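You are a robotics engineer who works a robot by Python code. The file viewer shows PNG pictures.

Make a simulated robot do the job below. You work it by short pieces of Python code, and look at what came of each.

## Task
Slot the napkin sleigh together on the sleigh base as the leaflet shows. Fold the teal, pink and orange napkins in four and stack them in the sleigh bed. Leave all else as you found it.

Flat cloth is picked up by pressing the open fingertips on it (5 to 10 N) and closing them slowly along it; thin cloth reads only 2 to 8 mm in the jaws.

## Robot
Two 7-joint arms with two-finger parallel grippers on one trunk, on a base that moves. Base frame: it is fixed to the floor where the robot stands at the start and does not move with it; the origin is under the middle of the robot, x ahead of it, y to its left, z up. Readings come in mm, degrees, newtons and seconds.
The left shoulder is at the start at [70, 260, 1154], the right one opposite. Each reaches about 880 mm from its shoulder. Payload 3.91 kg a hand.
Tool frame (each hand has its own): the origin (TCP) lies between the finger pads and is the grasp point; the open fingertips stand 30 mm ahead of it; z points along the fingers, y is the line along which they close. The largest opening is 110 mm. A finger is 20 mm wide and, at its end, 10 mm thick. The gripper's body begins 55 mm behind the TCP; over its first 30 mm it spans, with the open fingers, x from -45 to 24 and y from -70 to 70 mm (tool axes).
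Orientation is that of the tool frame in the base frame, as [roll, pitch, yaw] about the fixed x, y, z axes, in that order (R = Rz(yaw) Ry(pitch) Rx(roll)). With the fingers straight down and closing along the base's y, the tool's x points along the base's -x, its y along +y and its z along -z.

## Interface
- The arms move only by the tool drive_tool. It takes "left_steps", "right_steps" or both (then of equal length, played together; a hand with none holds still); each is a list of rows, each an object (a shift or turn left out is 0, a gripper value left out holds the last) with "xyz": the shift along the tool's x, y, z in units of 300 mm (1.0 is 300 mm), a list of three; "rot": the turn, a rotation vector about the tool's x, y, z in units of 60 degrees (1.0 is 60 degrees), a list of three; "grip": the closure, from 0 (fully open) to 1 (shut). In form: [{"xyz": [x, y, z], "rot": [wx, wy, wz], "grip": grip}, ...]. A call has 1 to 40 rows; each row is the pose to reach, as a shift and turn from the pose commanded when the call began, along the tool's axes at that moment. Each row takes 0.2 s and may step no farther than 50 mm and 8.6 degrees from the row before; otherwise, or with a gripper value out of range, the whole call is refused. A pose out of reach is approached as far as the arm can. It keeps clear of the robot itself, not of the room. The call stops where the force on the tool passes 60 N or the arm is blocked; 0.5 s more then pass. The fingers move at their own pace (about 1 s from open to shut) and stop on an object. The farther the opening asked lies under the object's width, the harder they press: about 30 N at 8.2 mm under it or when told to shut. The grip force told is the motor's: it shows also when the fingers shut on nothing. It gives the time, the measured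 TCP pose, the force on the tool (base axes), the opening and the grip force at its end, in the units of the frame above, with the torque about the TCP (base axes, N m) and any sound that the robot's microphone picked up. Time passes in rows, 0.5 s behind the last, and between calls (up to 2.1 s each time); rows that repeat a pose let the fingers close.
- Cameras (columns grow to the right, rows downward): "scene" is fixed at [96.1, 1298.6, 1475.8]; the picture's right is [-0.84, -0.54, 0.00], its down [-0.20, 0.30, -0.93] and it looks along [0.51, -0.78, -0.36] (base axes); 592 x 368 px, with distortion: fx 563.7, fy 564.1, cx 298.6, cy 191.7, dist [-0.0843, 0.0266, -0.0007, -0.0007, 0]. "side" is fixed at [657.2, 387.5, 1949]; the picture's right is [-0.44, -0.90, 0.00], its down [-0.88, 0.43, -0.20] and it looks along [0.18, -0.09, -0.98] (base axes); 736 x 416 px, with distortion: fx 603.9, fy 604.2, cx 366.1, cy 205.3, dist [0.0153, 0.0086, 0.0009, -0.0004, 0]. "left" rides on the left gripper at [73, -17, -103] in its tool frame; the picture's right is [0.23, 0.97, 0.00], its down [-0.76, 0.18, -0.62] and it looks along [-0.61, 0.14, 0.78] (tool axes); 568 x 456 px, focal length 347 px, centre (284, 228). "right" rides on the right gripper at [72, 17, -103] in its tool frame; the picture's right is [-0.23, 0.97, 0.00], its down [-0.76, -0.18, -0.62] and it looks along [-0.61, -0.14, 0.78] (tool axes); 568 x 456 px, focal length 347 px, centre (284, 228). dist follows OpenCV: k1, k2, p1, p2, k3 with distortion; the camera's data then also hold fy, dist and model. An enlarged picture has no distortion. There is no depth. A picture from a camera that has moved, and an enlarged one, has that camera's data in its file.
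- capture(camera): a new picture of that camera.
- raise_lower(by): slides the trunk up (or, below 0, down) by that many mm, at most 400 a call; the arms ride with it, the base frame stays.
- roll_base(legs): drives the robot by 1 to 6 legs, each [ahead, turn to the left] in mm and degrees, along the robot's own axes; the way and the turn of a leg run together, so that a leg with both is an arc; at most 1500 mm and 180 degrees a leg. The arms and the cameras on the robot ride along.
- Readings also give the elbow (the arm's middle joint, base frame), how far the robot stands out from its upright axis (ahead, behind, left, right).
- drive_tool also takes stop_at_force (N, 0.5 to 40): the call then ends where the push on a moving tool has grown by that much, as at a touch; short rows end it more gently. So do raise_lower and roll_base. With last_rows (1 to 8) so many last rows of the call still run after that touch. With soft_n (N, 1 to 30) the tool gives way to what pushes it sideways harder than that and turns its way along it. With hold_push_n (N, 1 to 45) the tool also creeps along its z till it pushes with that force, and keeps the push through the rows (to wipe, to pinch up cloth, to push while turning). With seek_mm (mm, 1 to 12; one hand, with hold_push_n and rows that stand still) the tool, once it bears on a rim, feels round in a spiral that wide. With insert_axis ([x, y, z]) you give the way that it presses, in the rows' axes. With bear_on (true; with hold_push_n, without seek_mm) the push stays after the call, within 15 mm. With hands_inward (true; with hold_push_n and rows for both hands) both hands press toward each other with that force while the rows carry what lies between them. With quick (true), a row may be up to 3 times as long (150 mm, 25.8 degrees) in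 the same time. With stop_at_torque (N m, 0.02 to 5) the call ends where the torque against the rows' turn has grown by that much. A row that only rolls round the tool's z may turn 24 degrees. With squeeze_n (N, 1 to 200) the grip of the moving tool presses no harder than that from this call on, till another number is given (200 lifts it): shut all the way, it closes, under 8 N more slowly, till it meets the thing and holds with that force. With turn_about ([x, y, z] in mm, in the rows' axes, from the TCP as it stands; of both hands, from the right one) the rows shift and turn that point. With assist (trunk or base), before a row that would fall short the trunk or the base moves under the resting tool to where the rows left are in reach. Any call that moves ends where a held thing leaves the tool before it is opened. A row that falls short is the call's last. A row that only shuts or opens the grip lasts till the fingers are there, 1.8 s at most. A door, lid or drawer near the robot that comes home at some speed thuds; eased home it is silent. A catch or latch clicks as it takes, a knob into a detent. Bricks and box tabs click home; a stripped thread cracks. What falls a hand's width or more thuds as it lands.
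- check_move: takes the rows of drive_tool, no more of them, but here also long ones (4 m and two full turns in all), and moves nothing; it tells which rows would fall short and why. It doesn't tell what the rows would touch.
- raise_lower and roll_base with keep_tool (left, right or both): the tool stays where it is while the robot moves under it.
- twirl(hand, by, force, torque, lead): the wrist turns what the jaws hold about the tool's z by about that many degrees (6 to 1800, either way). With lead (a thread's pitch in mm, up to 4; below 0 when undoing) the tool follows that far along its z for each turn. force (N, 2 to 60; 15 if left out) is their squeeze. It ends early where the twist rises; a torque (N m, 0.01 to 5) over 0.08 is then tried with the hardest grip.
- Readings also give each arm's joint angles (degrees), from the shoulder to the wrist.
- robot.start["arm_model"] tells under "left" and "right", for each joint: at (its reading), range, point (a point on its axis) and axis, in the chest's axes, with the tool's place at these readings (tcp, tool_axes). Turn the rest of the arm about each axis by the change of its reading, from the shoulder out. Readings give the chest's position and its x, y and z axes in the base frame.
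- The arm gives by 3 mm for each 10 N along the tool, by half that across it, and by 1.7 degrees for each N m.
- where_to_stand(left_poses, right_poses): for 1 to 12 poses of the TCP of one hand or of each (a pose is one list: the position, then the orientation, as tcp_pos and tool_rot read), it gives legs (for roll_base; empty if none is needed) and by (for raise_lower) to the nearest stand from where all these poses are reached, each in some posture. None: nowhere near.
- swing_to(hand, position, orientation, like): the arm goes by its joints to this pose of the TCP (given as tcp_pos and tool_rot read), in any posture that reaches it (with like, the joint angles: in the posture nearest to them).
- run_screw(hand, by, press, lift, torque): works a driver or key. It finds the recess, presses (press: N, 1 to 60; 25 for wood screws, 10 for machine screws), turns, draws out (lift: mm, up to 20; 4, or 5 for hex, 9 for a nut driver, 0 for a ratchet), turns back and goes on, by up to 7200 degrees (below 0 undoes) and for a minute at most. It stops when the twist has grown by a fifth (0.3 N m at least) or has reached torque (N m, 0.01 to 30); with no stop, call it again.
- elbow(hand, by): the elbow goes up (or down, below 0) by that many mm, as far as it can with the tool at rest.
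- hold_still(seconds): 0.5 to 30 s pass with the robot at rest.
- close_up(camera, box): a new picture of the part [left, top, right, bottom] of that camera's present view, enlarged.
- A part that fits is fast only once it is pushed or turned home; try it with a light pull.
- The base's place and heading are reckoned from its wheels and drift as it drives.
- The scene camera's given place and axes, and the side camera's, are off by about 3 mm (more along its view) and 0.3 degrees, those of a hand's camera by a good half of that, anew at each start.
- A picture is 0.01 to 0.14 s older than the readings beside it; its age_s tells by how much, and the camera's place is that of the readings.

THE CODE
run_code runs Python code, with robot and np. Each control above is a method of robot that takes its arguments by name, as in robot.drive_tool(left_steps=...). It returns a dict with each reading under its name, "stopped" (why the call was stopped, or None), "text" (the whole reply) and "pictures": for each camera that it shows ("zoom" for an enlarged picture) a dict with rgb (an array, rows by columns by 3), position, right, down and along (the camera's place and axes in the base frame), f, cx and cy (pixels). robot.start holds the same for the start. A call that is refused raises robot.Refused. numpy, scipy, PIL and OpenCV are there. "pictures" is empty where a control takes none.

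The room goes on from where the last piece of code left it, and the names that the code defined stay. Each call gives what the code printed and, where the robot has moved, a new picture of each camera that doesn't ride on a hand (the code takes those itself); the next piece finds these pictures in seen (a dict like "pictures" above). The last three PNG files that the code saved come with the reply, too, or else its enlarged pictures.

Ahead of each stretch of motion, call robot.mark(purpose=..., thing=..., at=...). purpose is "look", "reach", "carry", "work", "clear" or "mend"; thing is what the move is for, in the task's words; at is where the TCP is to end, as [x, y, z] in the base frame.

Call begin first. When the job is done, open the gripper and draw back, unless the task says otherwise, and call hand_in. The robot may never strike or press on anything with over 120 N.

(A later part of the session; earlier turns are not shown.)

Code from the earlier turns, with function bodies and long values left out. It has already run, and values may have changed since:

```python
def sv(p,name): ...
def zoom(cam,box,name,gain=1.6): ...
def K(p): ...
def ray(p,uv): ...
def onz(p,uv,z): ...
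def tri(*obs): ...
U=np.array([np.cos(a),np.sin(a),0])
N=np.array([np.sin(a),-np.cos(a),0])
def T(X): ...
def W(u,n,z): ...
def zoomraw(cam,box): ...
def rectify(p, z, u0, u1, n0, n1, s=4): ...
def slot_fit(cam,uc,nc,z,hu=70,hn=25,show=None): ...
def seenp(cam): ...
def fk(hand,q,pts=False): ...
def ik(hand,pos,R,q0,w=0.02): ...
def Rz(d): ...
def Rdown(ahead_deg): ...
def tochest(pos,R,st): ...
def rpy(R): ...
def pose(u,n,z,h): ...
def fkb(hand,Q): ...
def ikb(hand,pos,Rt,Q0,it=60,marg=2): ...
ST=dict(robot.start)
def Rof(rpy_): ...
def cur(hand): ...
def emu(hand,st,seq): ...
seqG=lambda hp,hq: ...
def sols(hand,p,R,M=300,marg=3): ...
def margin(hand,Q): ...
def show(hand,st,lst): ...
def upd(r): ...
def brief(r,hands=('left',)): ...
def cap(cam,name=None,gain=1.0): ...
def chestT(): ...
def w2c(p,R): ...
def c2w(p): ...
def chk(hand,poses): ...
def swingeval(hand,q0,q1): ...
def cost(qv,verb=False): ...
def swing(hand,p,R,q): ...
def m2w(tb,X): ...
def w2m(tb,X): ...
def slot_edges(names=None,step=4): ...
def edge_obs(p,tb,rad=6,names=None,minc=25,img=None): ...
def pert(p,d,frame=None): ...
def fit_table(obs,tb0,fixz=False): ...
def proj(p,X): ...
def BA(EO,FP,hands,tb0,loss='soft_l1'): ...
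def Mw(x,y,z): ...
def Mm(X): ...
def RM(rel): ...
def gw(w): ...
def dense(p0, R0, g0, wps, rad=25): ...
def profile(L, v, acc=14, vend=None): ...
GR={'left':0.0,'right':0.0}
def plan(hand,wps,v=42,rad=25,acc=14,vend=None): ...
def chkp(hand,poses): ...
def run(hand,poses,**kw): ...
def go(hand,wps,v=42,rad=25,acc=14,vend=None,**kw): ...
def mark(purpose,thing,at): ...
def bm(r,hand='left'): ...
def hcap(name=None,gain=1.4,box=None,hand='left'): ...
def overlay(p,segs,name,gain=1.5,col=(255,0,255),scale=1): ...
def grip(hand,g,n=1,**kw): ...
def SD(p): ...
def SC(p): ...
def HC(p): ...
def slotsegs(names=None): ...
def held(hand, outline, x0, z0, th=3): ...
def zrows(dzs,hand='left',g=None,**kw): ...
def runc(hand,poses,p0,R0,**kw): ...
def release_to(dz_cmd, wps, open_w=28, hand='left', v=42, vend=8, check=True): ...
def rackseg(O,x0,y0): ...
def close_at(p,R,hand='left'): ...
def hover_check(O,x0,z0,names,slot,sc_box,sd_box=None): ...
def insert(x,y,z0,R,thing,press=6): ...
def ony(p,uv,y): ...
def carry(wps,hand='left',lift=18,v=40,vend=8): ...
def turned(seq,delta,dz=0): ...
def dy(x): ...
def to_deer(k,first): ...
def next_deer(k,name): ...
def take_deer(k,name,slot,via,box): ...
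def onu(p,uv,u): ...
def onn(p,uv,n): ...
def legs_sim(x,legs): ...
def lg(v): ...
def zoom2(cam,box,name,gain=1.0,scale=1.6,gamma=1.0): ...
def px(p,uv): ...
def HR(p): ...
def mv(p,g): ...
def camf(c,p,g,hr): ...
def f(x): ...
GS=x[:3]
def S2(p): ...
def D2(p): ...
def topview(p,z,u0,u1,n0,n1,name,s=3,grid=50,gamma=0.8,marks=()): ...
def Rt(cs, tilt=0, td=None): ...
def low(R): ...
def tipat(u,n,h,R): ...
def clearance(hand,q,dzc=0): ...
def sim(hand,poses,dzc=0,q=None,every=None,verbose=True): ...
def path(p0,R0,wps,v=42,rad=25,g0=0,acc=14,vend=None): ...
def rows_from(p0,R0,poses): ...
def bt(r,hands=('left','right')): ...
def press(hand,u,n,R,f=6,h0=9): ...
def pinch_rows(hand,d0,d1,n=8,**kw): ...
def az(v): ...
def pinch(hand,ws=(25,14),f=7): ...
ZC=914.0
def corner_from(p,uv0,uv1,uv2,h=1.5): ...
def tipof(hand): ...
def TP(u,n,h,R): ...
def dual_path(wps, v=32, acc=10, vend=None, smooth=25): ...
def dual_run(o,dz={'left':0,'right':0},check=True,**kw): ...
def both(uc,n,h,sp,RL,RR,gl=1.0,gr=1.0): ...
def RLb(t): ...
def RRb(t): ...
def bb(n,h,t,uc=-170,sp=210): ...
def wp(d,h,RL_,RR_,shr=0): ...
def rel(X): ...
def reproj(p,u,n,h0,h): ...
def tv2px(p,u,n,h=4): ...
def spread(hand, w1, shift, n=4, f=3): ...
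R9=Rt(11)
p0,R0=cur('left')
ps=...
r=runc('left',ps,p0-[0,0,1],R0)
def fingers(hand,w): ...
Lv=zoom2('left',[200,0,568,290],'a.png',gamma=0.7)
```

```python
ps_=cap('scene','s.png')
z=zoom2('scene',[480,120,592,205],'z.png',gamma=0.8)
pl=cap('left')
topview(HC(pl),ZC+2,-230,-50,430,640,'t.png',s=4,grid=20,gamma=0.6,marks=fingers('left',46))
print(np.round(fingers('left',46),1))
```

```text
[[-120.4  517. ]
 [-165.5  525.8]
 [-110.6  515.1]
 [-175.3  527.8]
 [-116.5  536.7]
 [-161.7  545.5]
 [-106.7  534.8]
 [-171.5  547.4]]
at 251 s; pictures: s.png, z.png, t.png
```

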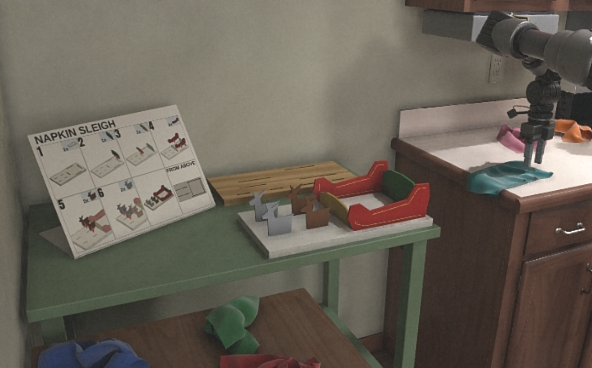

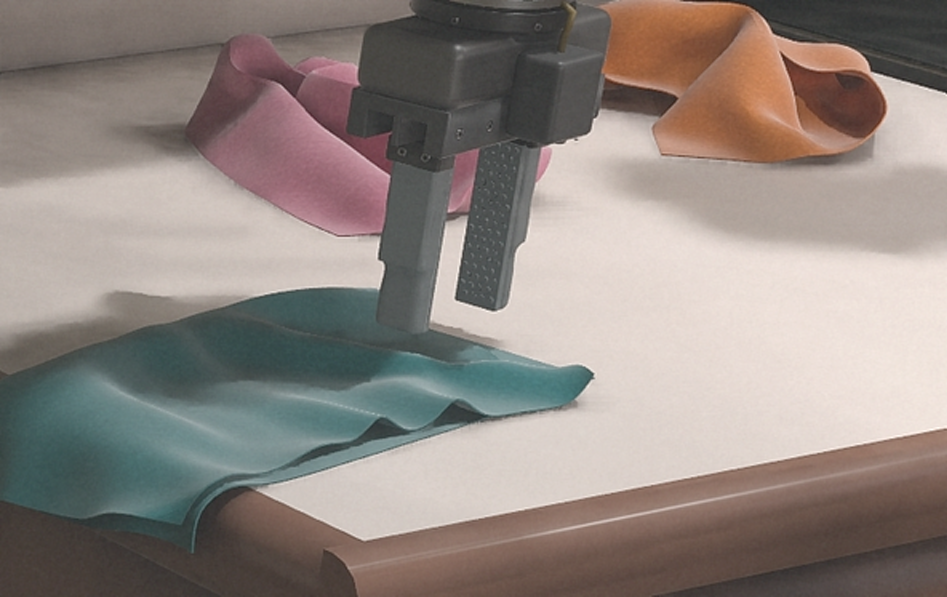

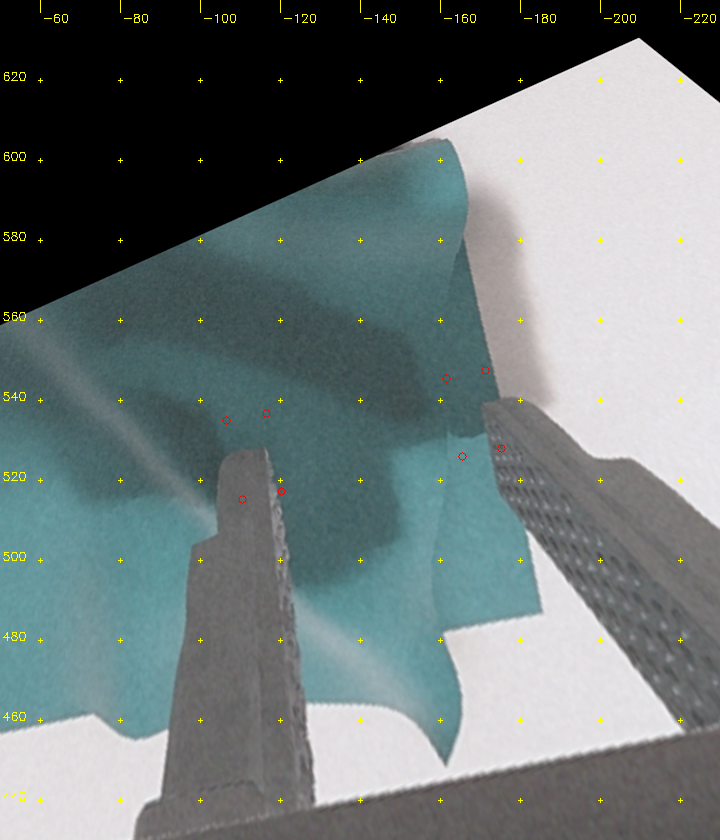

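```python
def pinch2(hand,ws,shift,f=7):
    p,R=cur(hand);d=shift[0]*U+shift[1]*N;n=len(ws)
    ps=[(p,R,GR[hand])]+[(p+d*(k+1)/n,R,gw(w)) for k,w in enumerate(ws)]+[(p+d,R,1.0)]
    r=run(hand,ps,hold_push_n=f);bt(r,[hand]);return r
mark('reach','teal napkin',tipat(-142.6,531.6,2,R9))
r=press('left',-142.6,531.6,R9,f=4)
pl=cap('left','l0.png')
r=pinch2('left',(41,36,31,26,20,14),(6,-1.2),f=7.5)
pl=cap('left','l.png')
z=zoom2('scene',[480,120,592,205],'z.png',gamma=0.8)
```

```text
t=253.3 stop=stopped in row 7 (left hand): the force on the tool changed by as much as was asked; the commanded pose now lies on the row's line, as far along as the tool got chest1301.0 {'stopped in row 7 (left hand)': "the force on the tool changed by as much as was asked; the commanded pose now lies on the row's line, as far along as the tool got"}
  left tip[-143.3  531.4    1.6] F[ 0.1 -0.1  0.7] w46.2 g0.4 q[  94   -2 -115   92  -64    3   14] clr101
t=256.2 stop=None chest1301.1 
  left tip[-137.6  530.2    1.4] F[-0.1  1.3  7.6] w2.5 g8.7 q[  94   -1 -115   93  -64    2   14] clr101
at 256 s; pictures: scene, side, l0.png, l.png, z.png
```

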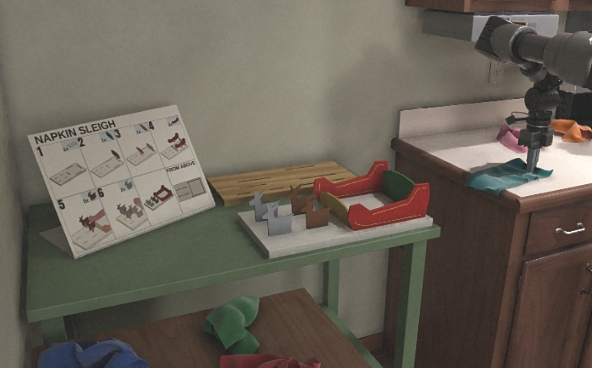

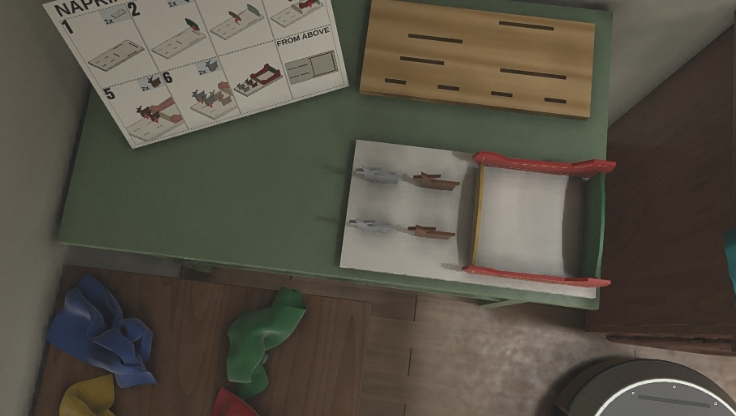

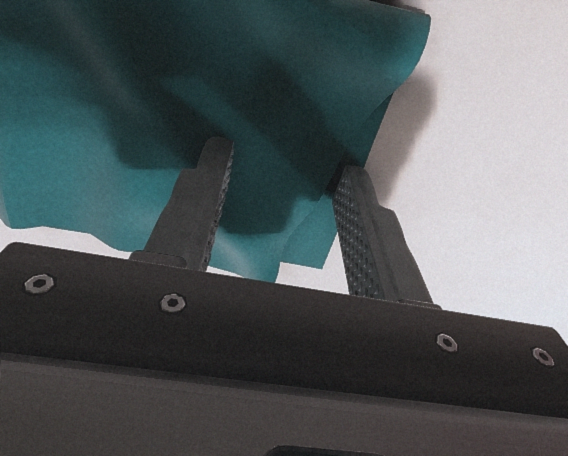

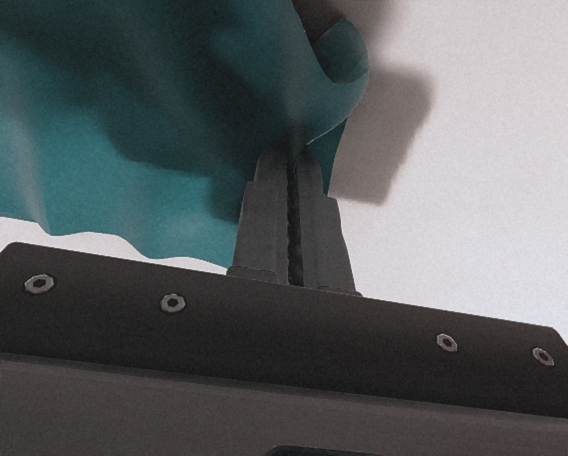

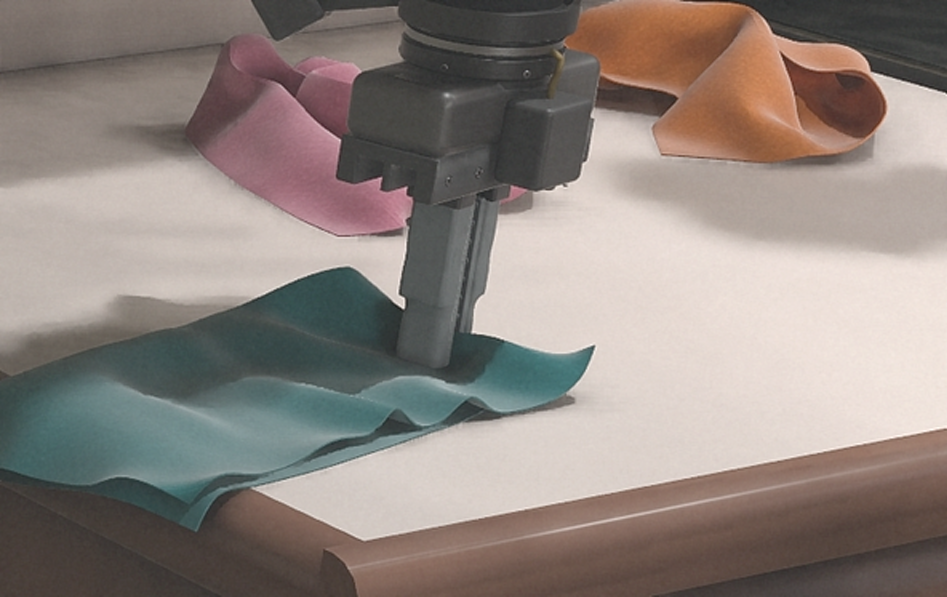

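```python
z1=zoom2('left',[220,0,420,220],'z1.png',gamma=0.55,scale=1.5)
z2=zoom2('scene',[505,150,565,190],'z2.png',gamma=0.6)
z3=zoom2('right',[230,230,360,310],'z3.png',gamma=0.7)
```

```text
at 256 s; pictures: z1.png, z2.png, z3.png
```

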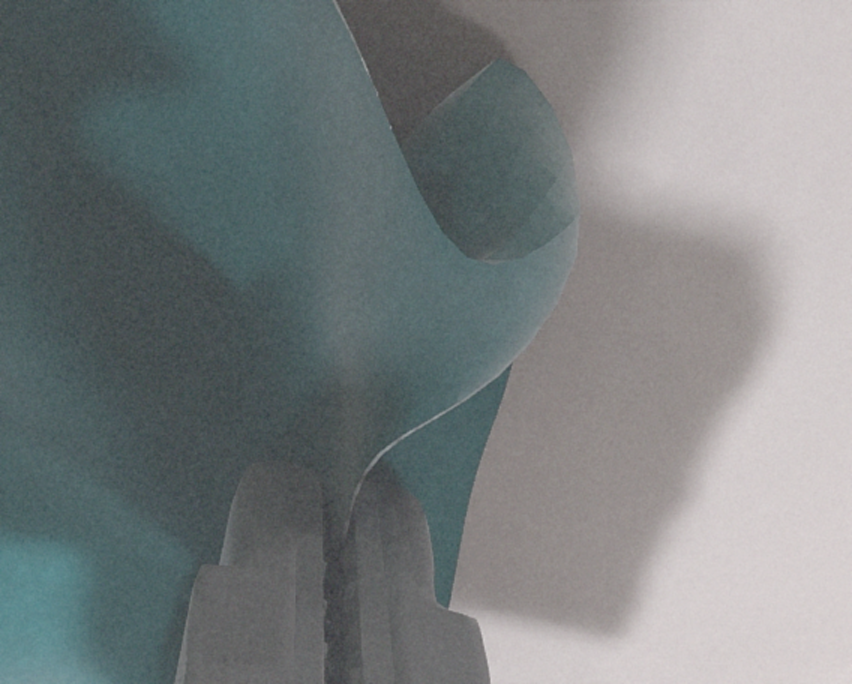

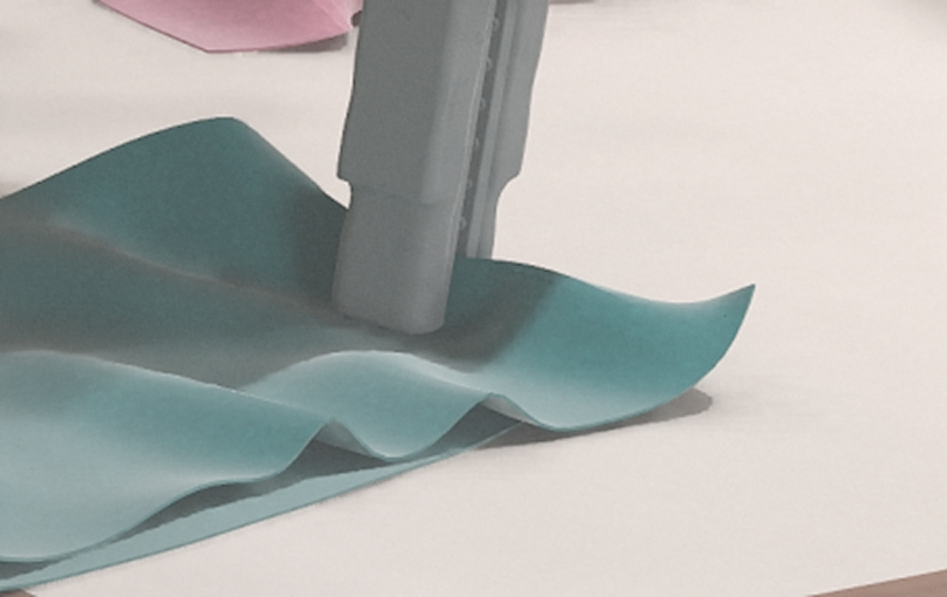

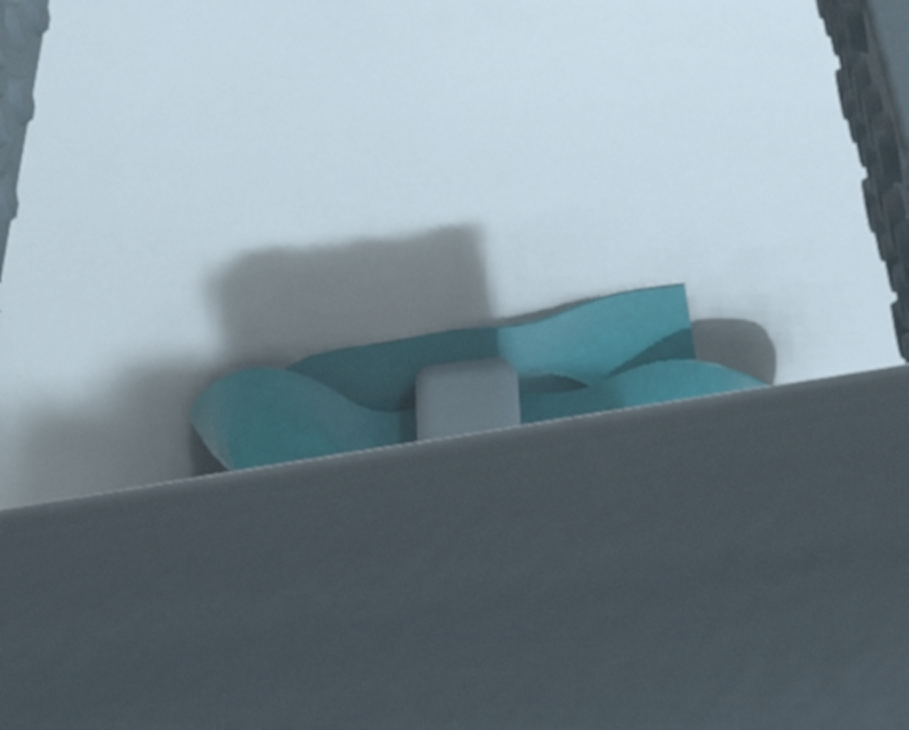

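```python
p0,R0=cur('left')
mark('carry','teal napkin',TP(-132,529,40,R9))
ps=path(p0,R0,[(TP(-132,529,40,R9),R9)],v=14,acc=6,g0=1.0)
r=run('left',ps);bt(r,['left'])
z1=zoom2('left',[170,0,470,300],'z1.png',gamma=0.55,scale=1.5)
z2=zoom2('scene',[490,135,580,195],'z2.png',gamma=0.6)
z3=zoom2('right',[230,230,360,310],'z3.png',gamma=0.7)
```

```text
t=257.6 stop=None chest1301.0 
  left tip[-131.   528.8   36.9] F[ 0.   0.2 -0.7] w2.5 g8.3 q[  97    0 -113   97  -67    5   16] clr99
at 258 s; pictures: scene, side, z1.png, z2.png, z3.png
```

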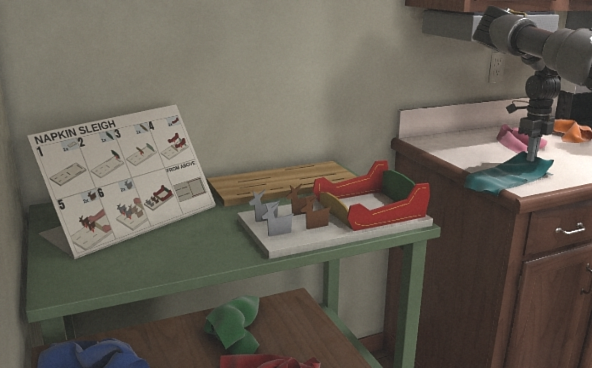

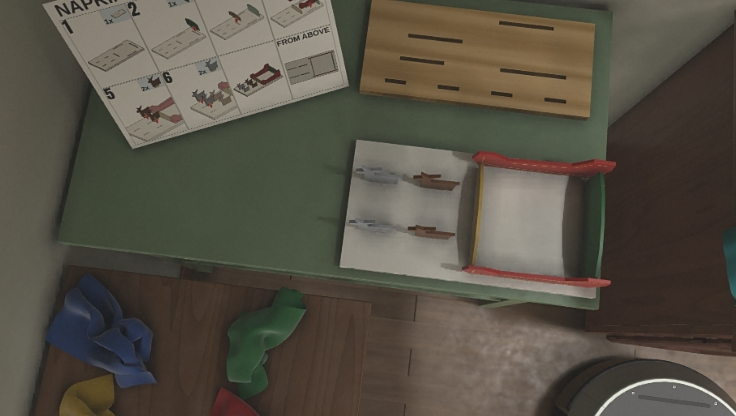

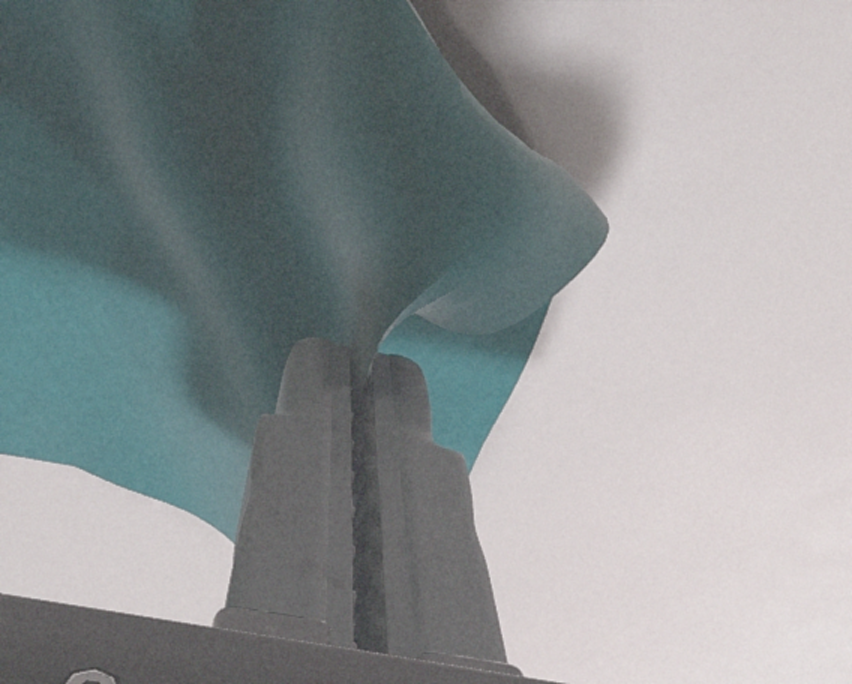

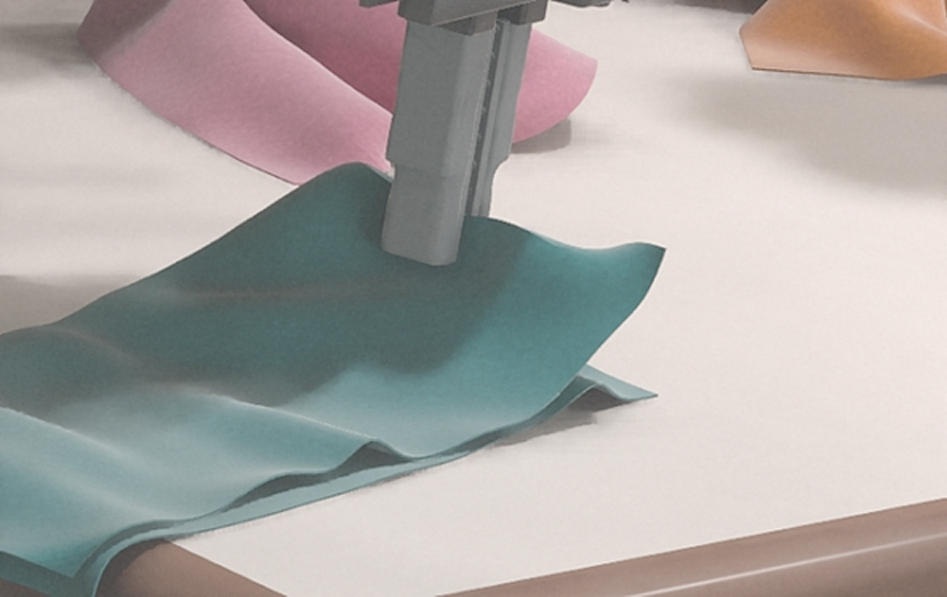

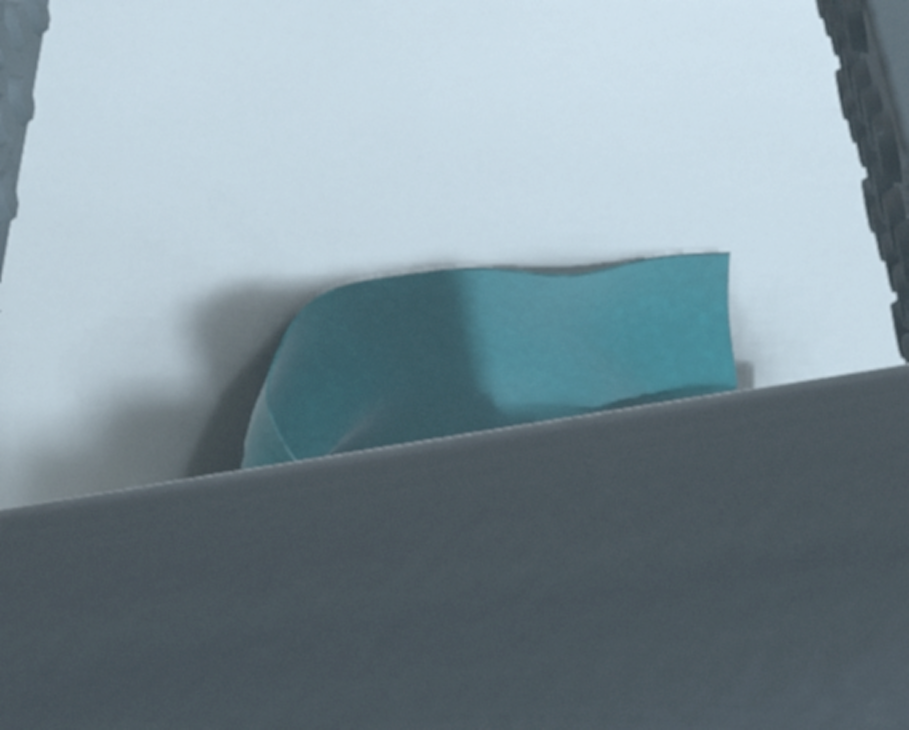

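```python
print([k for k in ST if 'torque' in k], ST.get('left_contact_torque'))
p0,R0=cur('left')
mark('mend','teal napkin',tipat(-135,539,2,R9))
ps=path(p0,R0,[(TP(-135,539,14,R9),R9),(tipat(-135,539,7,R9),R9)],v=10,acc=6,g0=1.0)
r=run('left',ps)
r=press('left',-135,539,R9,f=2,h0=6)
r=spread('left',46,(-21,4),n=4,f=2.5)
print(ST.get('left_contact_torque'))
# draw up and over toward the middle of the strip
p0,R0=cur('left')
Rv=Rt(11)
mark('reach','teal napkin',TP(-50,545,170,Rv))
ps=path(p0,R0,[(TP(-157,543,40,R9),R9,gw(50)),(TP(-50,545,170,Rv),Rv,gw(96))],v=35,g0=GR['left'])
r=run('left',ps);bt(r,['left'])
pl=cap('left','l.png')
topview(HC(pl),ZC+2,-230,110,400,680,'t.png',s=3,grid=20,gamma=0.6)
z=zoom2('scene',[460,130,580,205],'z.png',gamma=0.7)
```

```text
['left_wrist_torque', 'right_wrist_torque'] None
t=260.2 stop=stopped in row 4 (left hand): the force on the tool changed by as much as was asked; the commanded pose now lies on the row's line, as far along as the tool got chest1301.0 {'stopped in row 4 (left hand)': "the force on the tool changed by as much as was asked; the commanded pose now lies on the row's line, as far along as the tool got"}
  left tip[-135.4  539.5    1.5] F[ 0.1 -0.1  0.5] w2.5 g8.4 q[  93   -1 -115   91  -65    3   13] clr95
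t=261.8 stop=None chest1301.0 
  left tip[-155.8  543.5    1.4] F[ 0.9 -0.3  2.9] w45.8 g0.0 q[  93   -4 -115   86  -65    4   12] clr95
None
t=263.8 stop=None chest1301.2 
  left tip[-50.  544.7 169.5] F[ 0.   0.  -0.5] w96.1 g0.1 q[ 114   14 -110  107  -70   18   13] clr52
at 264 s; pictures: scene, side, l.png, t.png, z.png
```

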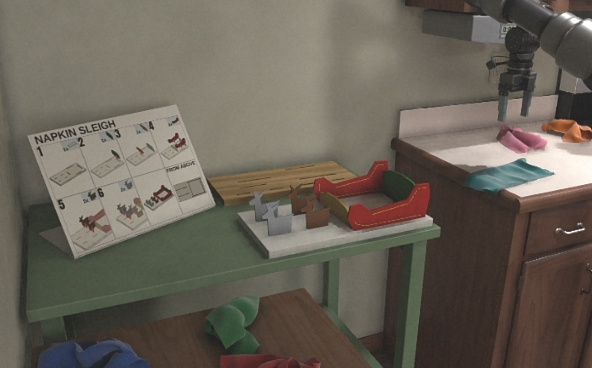

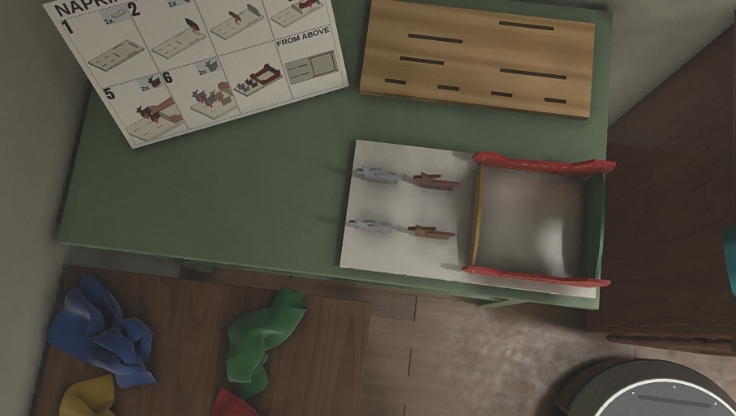

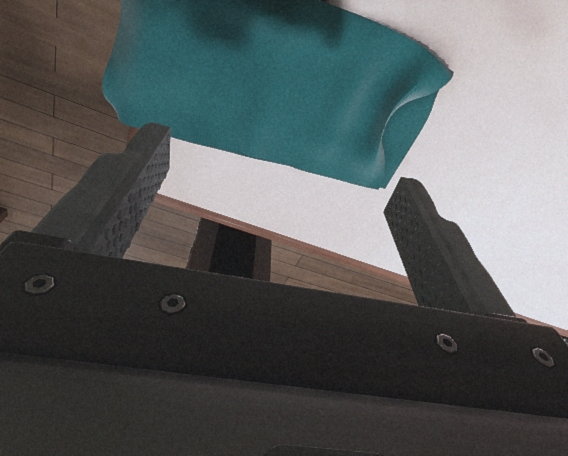

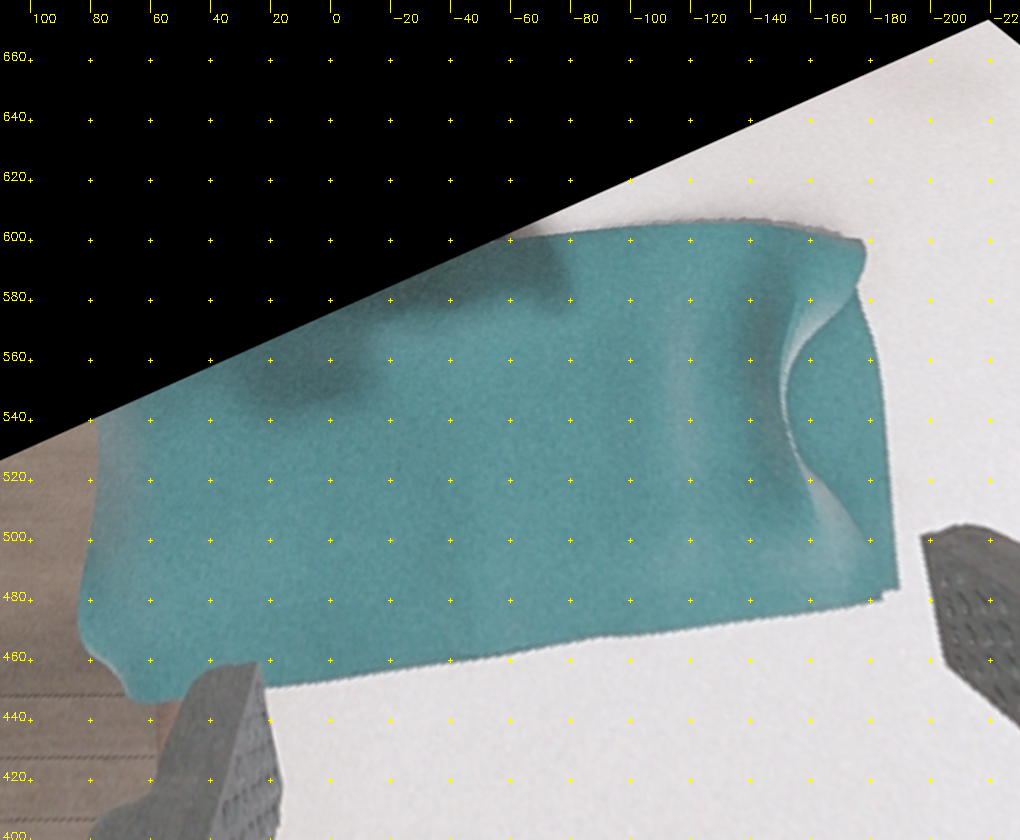

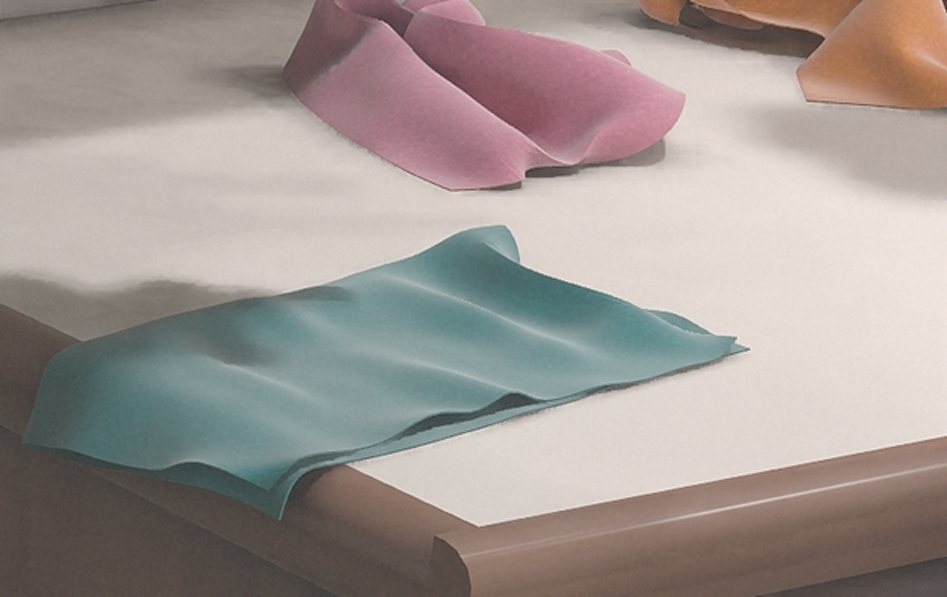

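```python
Rs=Rt(9)
p0,R0=cur('left')
tg=(-33.8,587)
ps=path(p0,R0,[(TP(*tg,50,Rs),Rs),(tipat(*tg,12,Rs),Rs)],v=35,g0=GR['left'])
sim('left',ps);print(chkp('left',ps)[:200])
mark('reach','teal napkin',tipat(*tg,2,Rs))
r=run('left',ps);bt(r,['left'])
pl=cap('left','l0.png')
topview(HC(pl),ZC+6,-130,70,500,640,'t.png',s=4,grid=20,gamma=0.6,marks=fingers('left',96))
z=zoom2('scene',[460,130,580,205],'z.png',gamma=0.7)
```

```text
left end [  99.   10. -124.   92.  -57.    8.    0.] max err 0.0 min clear 47
every row is in reach
t=265.7 stop=None chest1301.2 
  left tip[-32.6 587.5  11.3] F[ 0.   0.2 -0.5] w96.1 g0.1 q[  97   11 -120   92  -61    6   -1] clr53
at 266 s; pictures: scene, side, l0.png, t.png, z.png
```

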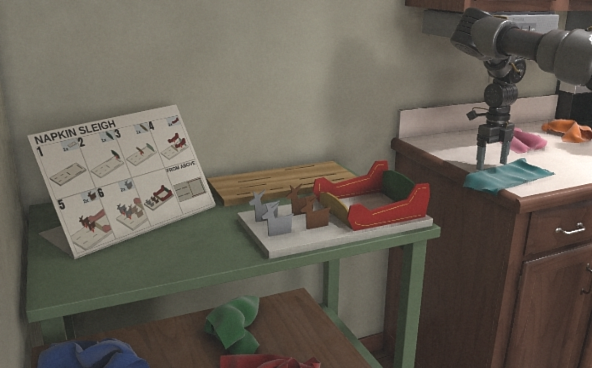

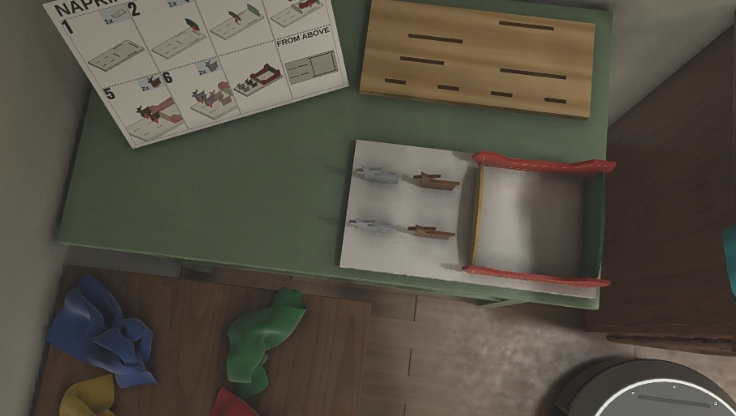

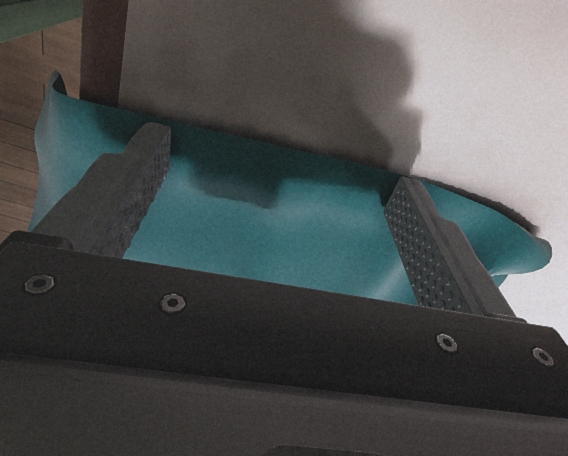

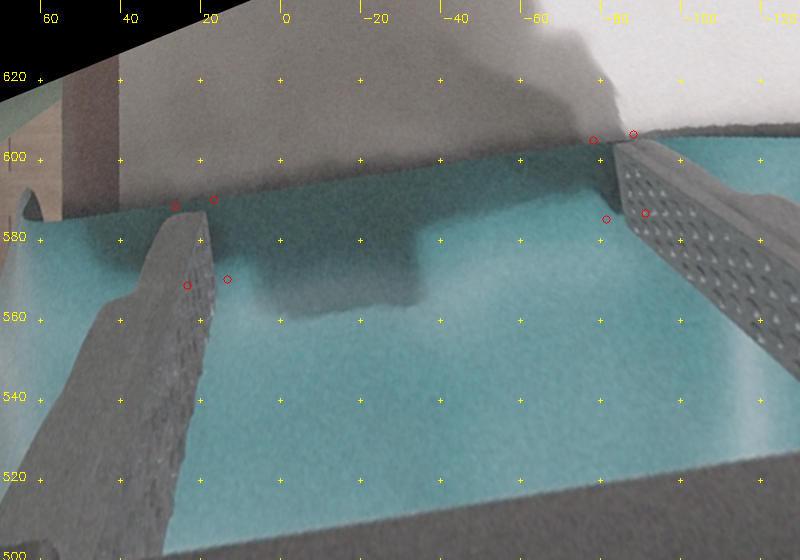

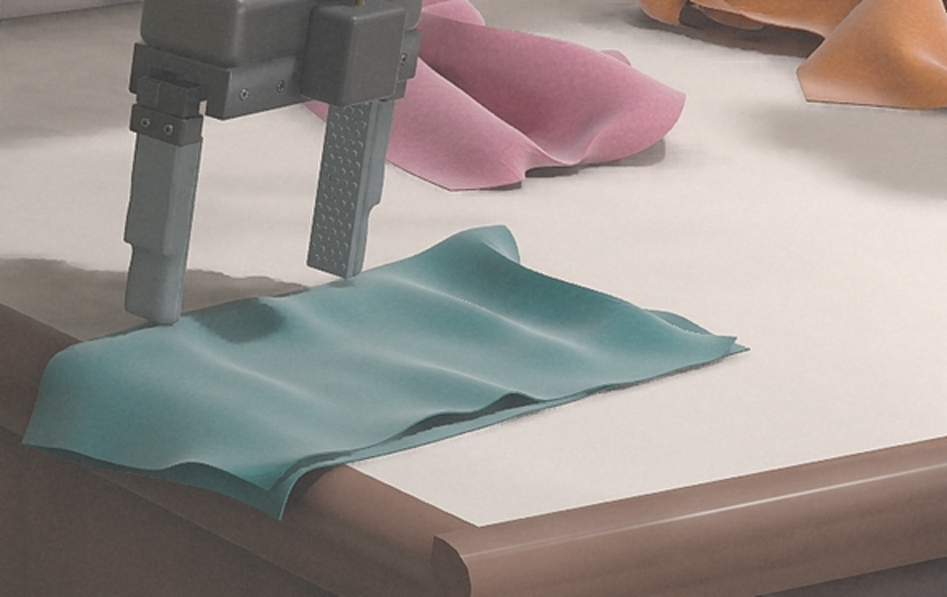

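```python
def gather(hand,ws,f=7):
    rows=[{'grip':GR[hand]}]+[{'grip':gw(w)} for w in ws]
    r=upd(robot.drive_tool(**{hand+'_steps':rows},hold_push_n=f));GR[hand]=gw(ws[-1]);bt(r,[hand]);return r
mark('work','teal napkin',tipat(-34,586,2,Rs))
r=press('left',-34,586,Rs,f=4,h0=7)
print(T(np.array(ST['left_wrist_torque'])))
r=gather('left',(88,79,70,61,52,43,34,25,16),f=8)
print(T(np.array(ST['left_wrist_torque'])))
pl=cap('left','l0.png')
z=zoom2('scene',[460,130,580,205],'z.png',gamma=0.7)
z3=zoom2('side',[660,200,736,330],'z3.png',gamma=0.7)
```

```text
t=267.3 stop=stopped in row 5 (left hand): the force on the tool changed by as much as was asked; the commanded pose now lies on the row's line, as far along as the tool got chest1301.1 {'stopped in row 5 (left hand)': "the force on the tool changed by as much as was asked; the commanded pose now lies on the row's line, as far along as the tool got"}
  left tip[-35.1 586.3   1.6] F[-0.   0.1  0.4] w96.1 g0.0 q[  96   11 -121   91  -60    5   -1] clr59
[ 0.   -0.01  0.  ]
t=270.7 stop=None chest1301.1 
  left tip[-34.8 585.9   1.4] F[-0.   0.1  7.5] w14.8 g2.3 q[  96   11 -120   91  -60    5   -1] clr59
[0.08 0.02 0.  ]
at 271 s; pictures: scene, side, l0.png, z.png, z3.png
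```

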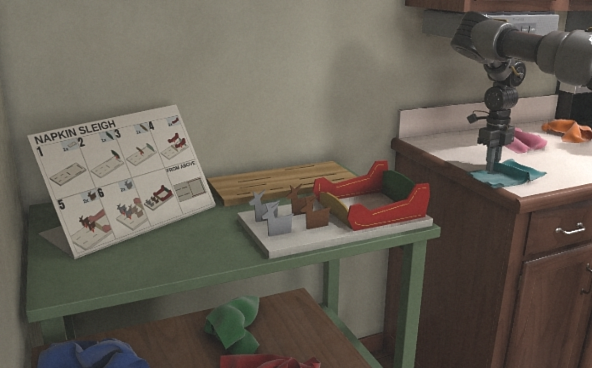

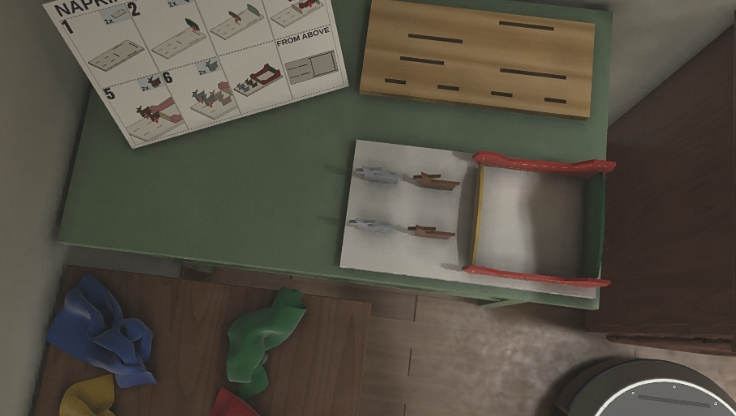

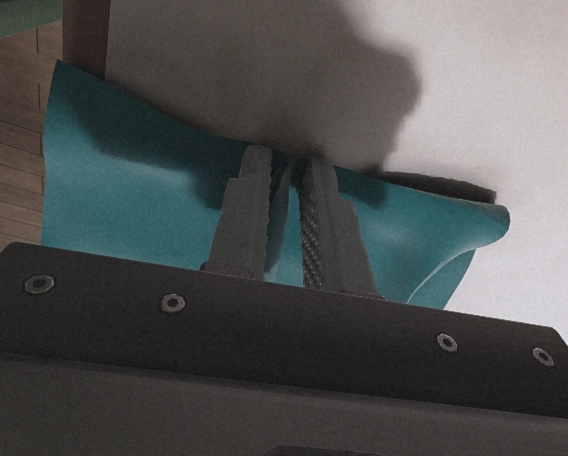

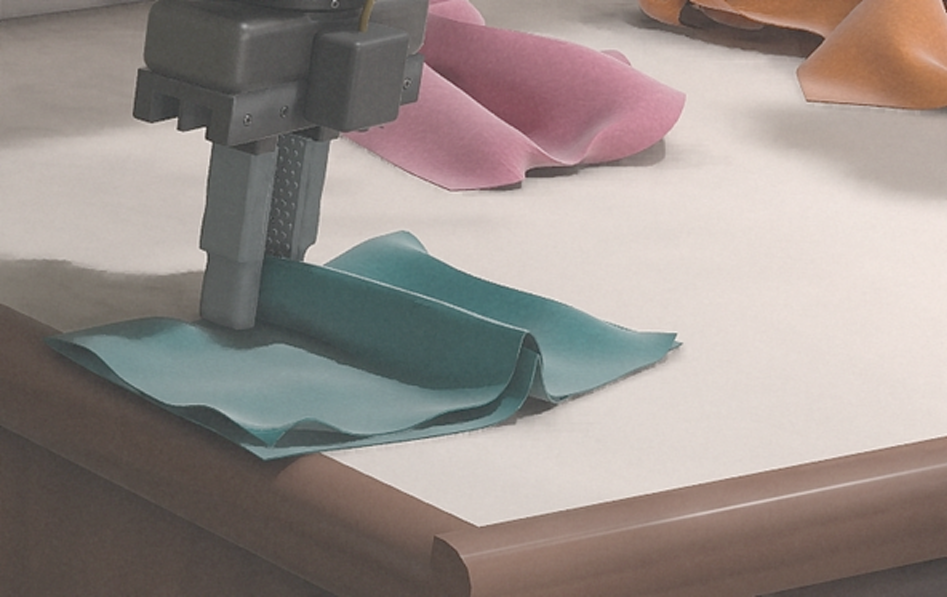

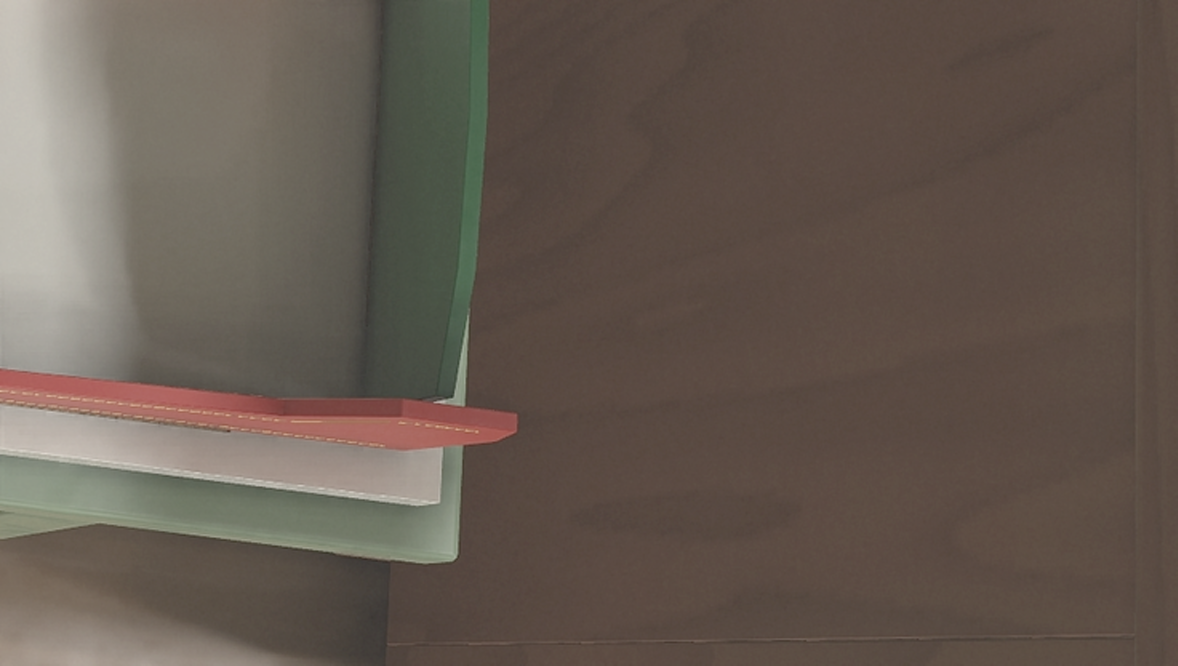

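```python
zs=S2(z);zs['sc']=z['sc']
for nm,uv in dict(Lnear=(265,460),Rnear=(682,345),baseL=(505,425),baseR=(557,402),Lfar=(48,340)).items():
    print(nm,np.round(T(onz(zs,px(z,uv),ZC+1.5))-[0,0,ZC],1))
# crest: intersect with the vertical plane through the jaws
c0=W(-34.8,585.9,ZC);ax=Rs[:,1]
for nm,uv in dict(crest_near=(528,330),crest_mid=(400,291),crest_far=(268,257),bottom_crest=(535,352)).items():
    o,v=ray(zs,px(z,uv));t=((c0-o)@ax)/(v@ax);print(nm,np.round(T(o+t*v)-[0,0,ZC],1))
print('finger',[np.round(proj(zs,cur('left')[0]+Rs@np.array([x,y,30.]))*z['sc']) for x in (-10,10) for y in (-7.5,7.5,-17.5,17.5)])
z1=zoom2('left',[200,100,400,300],'z1.png',gamma=0.5,scale=1.5)
pr=cap('right','r.png')
```

```text
Lnear [ 71.3 456.9   1.5]
Rnear [-164.3  491.8    1.5]
baseL [-35.5 450.8   1.5]
baseR [-71.6 462.    1.5]
Lfar [ 60.1 592.4   1.5]
crest_near [-54.  464.7  31.7]
crest_mid [-45.1 521.   30.4]
crest_far [-35.4 582.2  26.4]
bottom_crest [-54.7 460.4  24.4]
finger [array([[259., 325.]]), array([[285., 318.]]), array([[242., 329.]]), array([[302., 314.]]), array([[219., 310.]]), array([[244., 304.]]), array([[202., 315.]]), array([[261., 299.]])]
at 271 s; pictures: z1.png, r.png
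```

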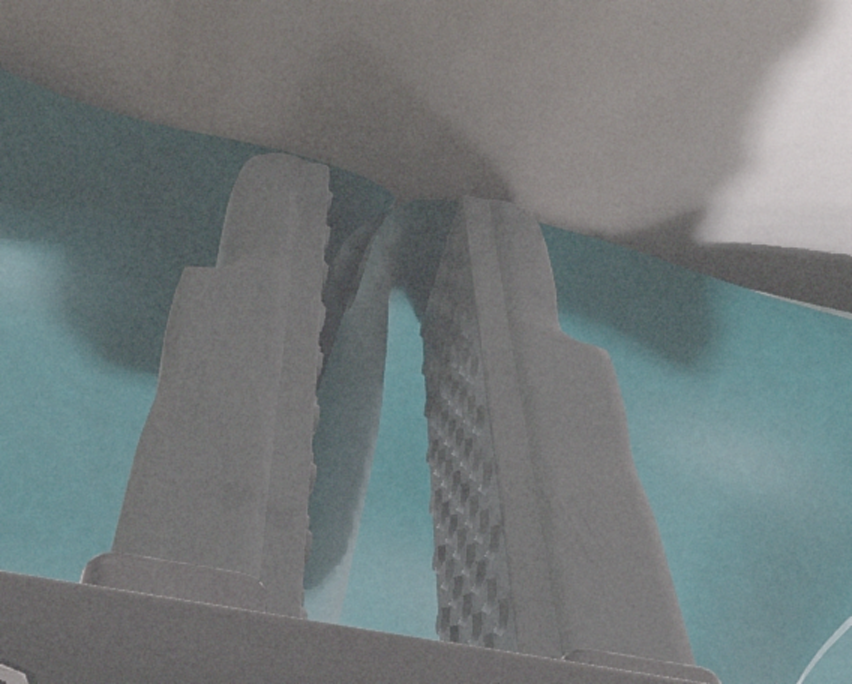

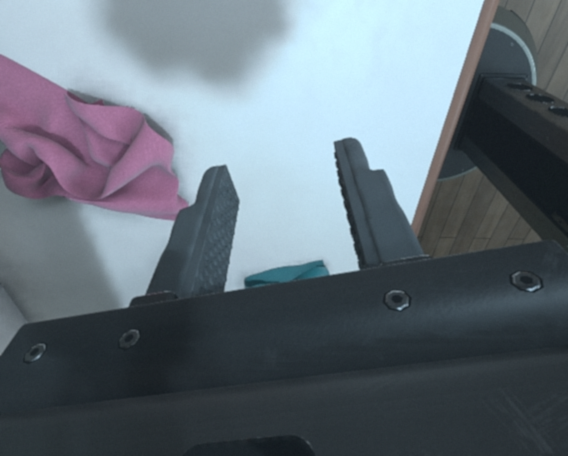

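```python
p0,R0=cur('left')
tg=(-43.8,530)
mark('reach','teal napkin',TP(*tg,8,Rs))
ps=path(p0,R0,[(TP(-35.2,584,12,Rs),Rs,gw(18)),(TP(-38,566,13,Rs),Rs,gw(32)),(TP(-43,535,12,Rs),Rs,gw(34)),(TP(*tg,8,Rs),Rs,gw(34))],v=12,acc=5,rad=6,g0=GR['left'])
print(len(ps))
r=run('left',ps);bt(r,['left'])
pl=cap('left','l0.png')
z=zoom2('scene',[460,130,580,205],'z.png',gamma=0.7)
```

```text
8
t=273.0 stop=None chest1301.2 
  left tip[-43.3 530.    4.2] F[-0.2  0.5 -0.4] w31.0 g0.0 q[  96   12 -118  104  -63   -1    9] clr98
at 273 s; pictures: scene, side, l0.png, z.png
```

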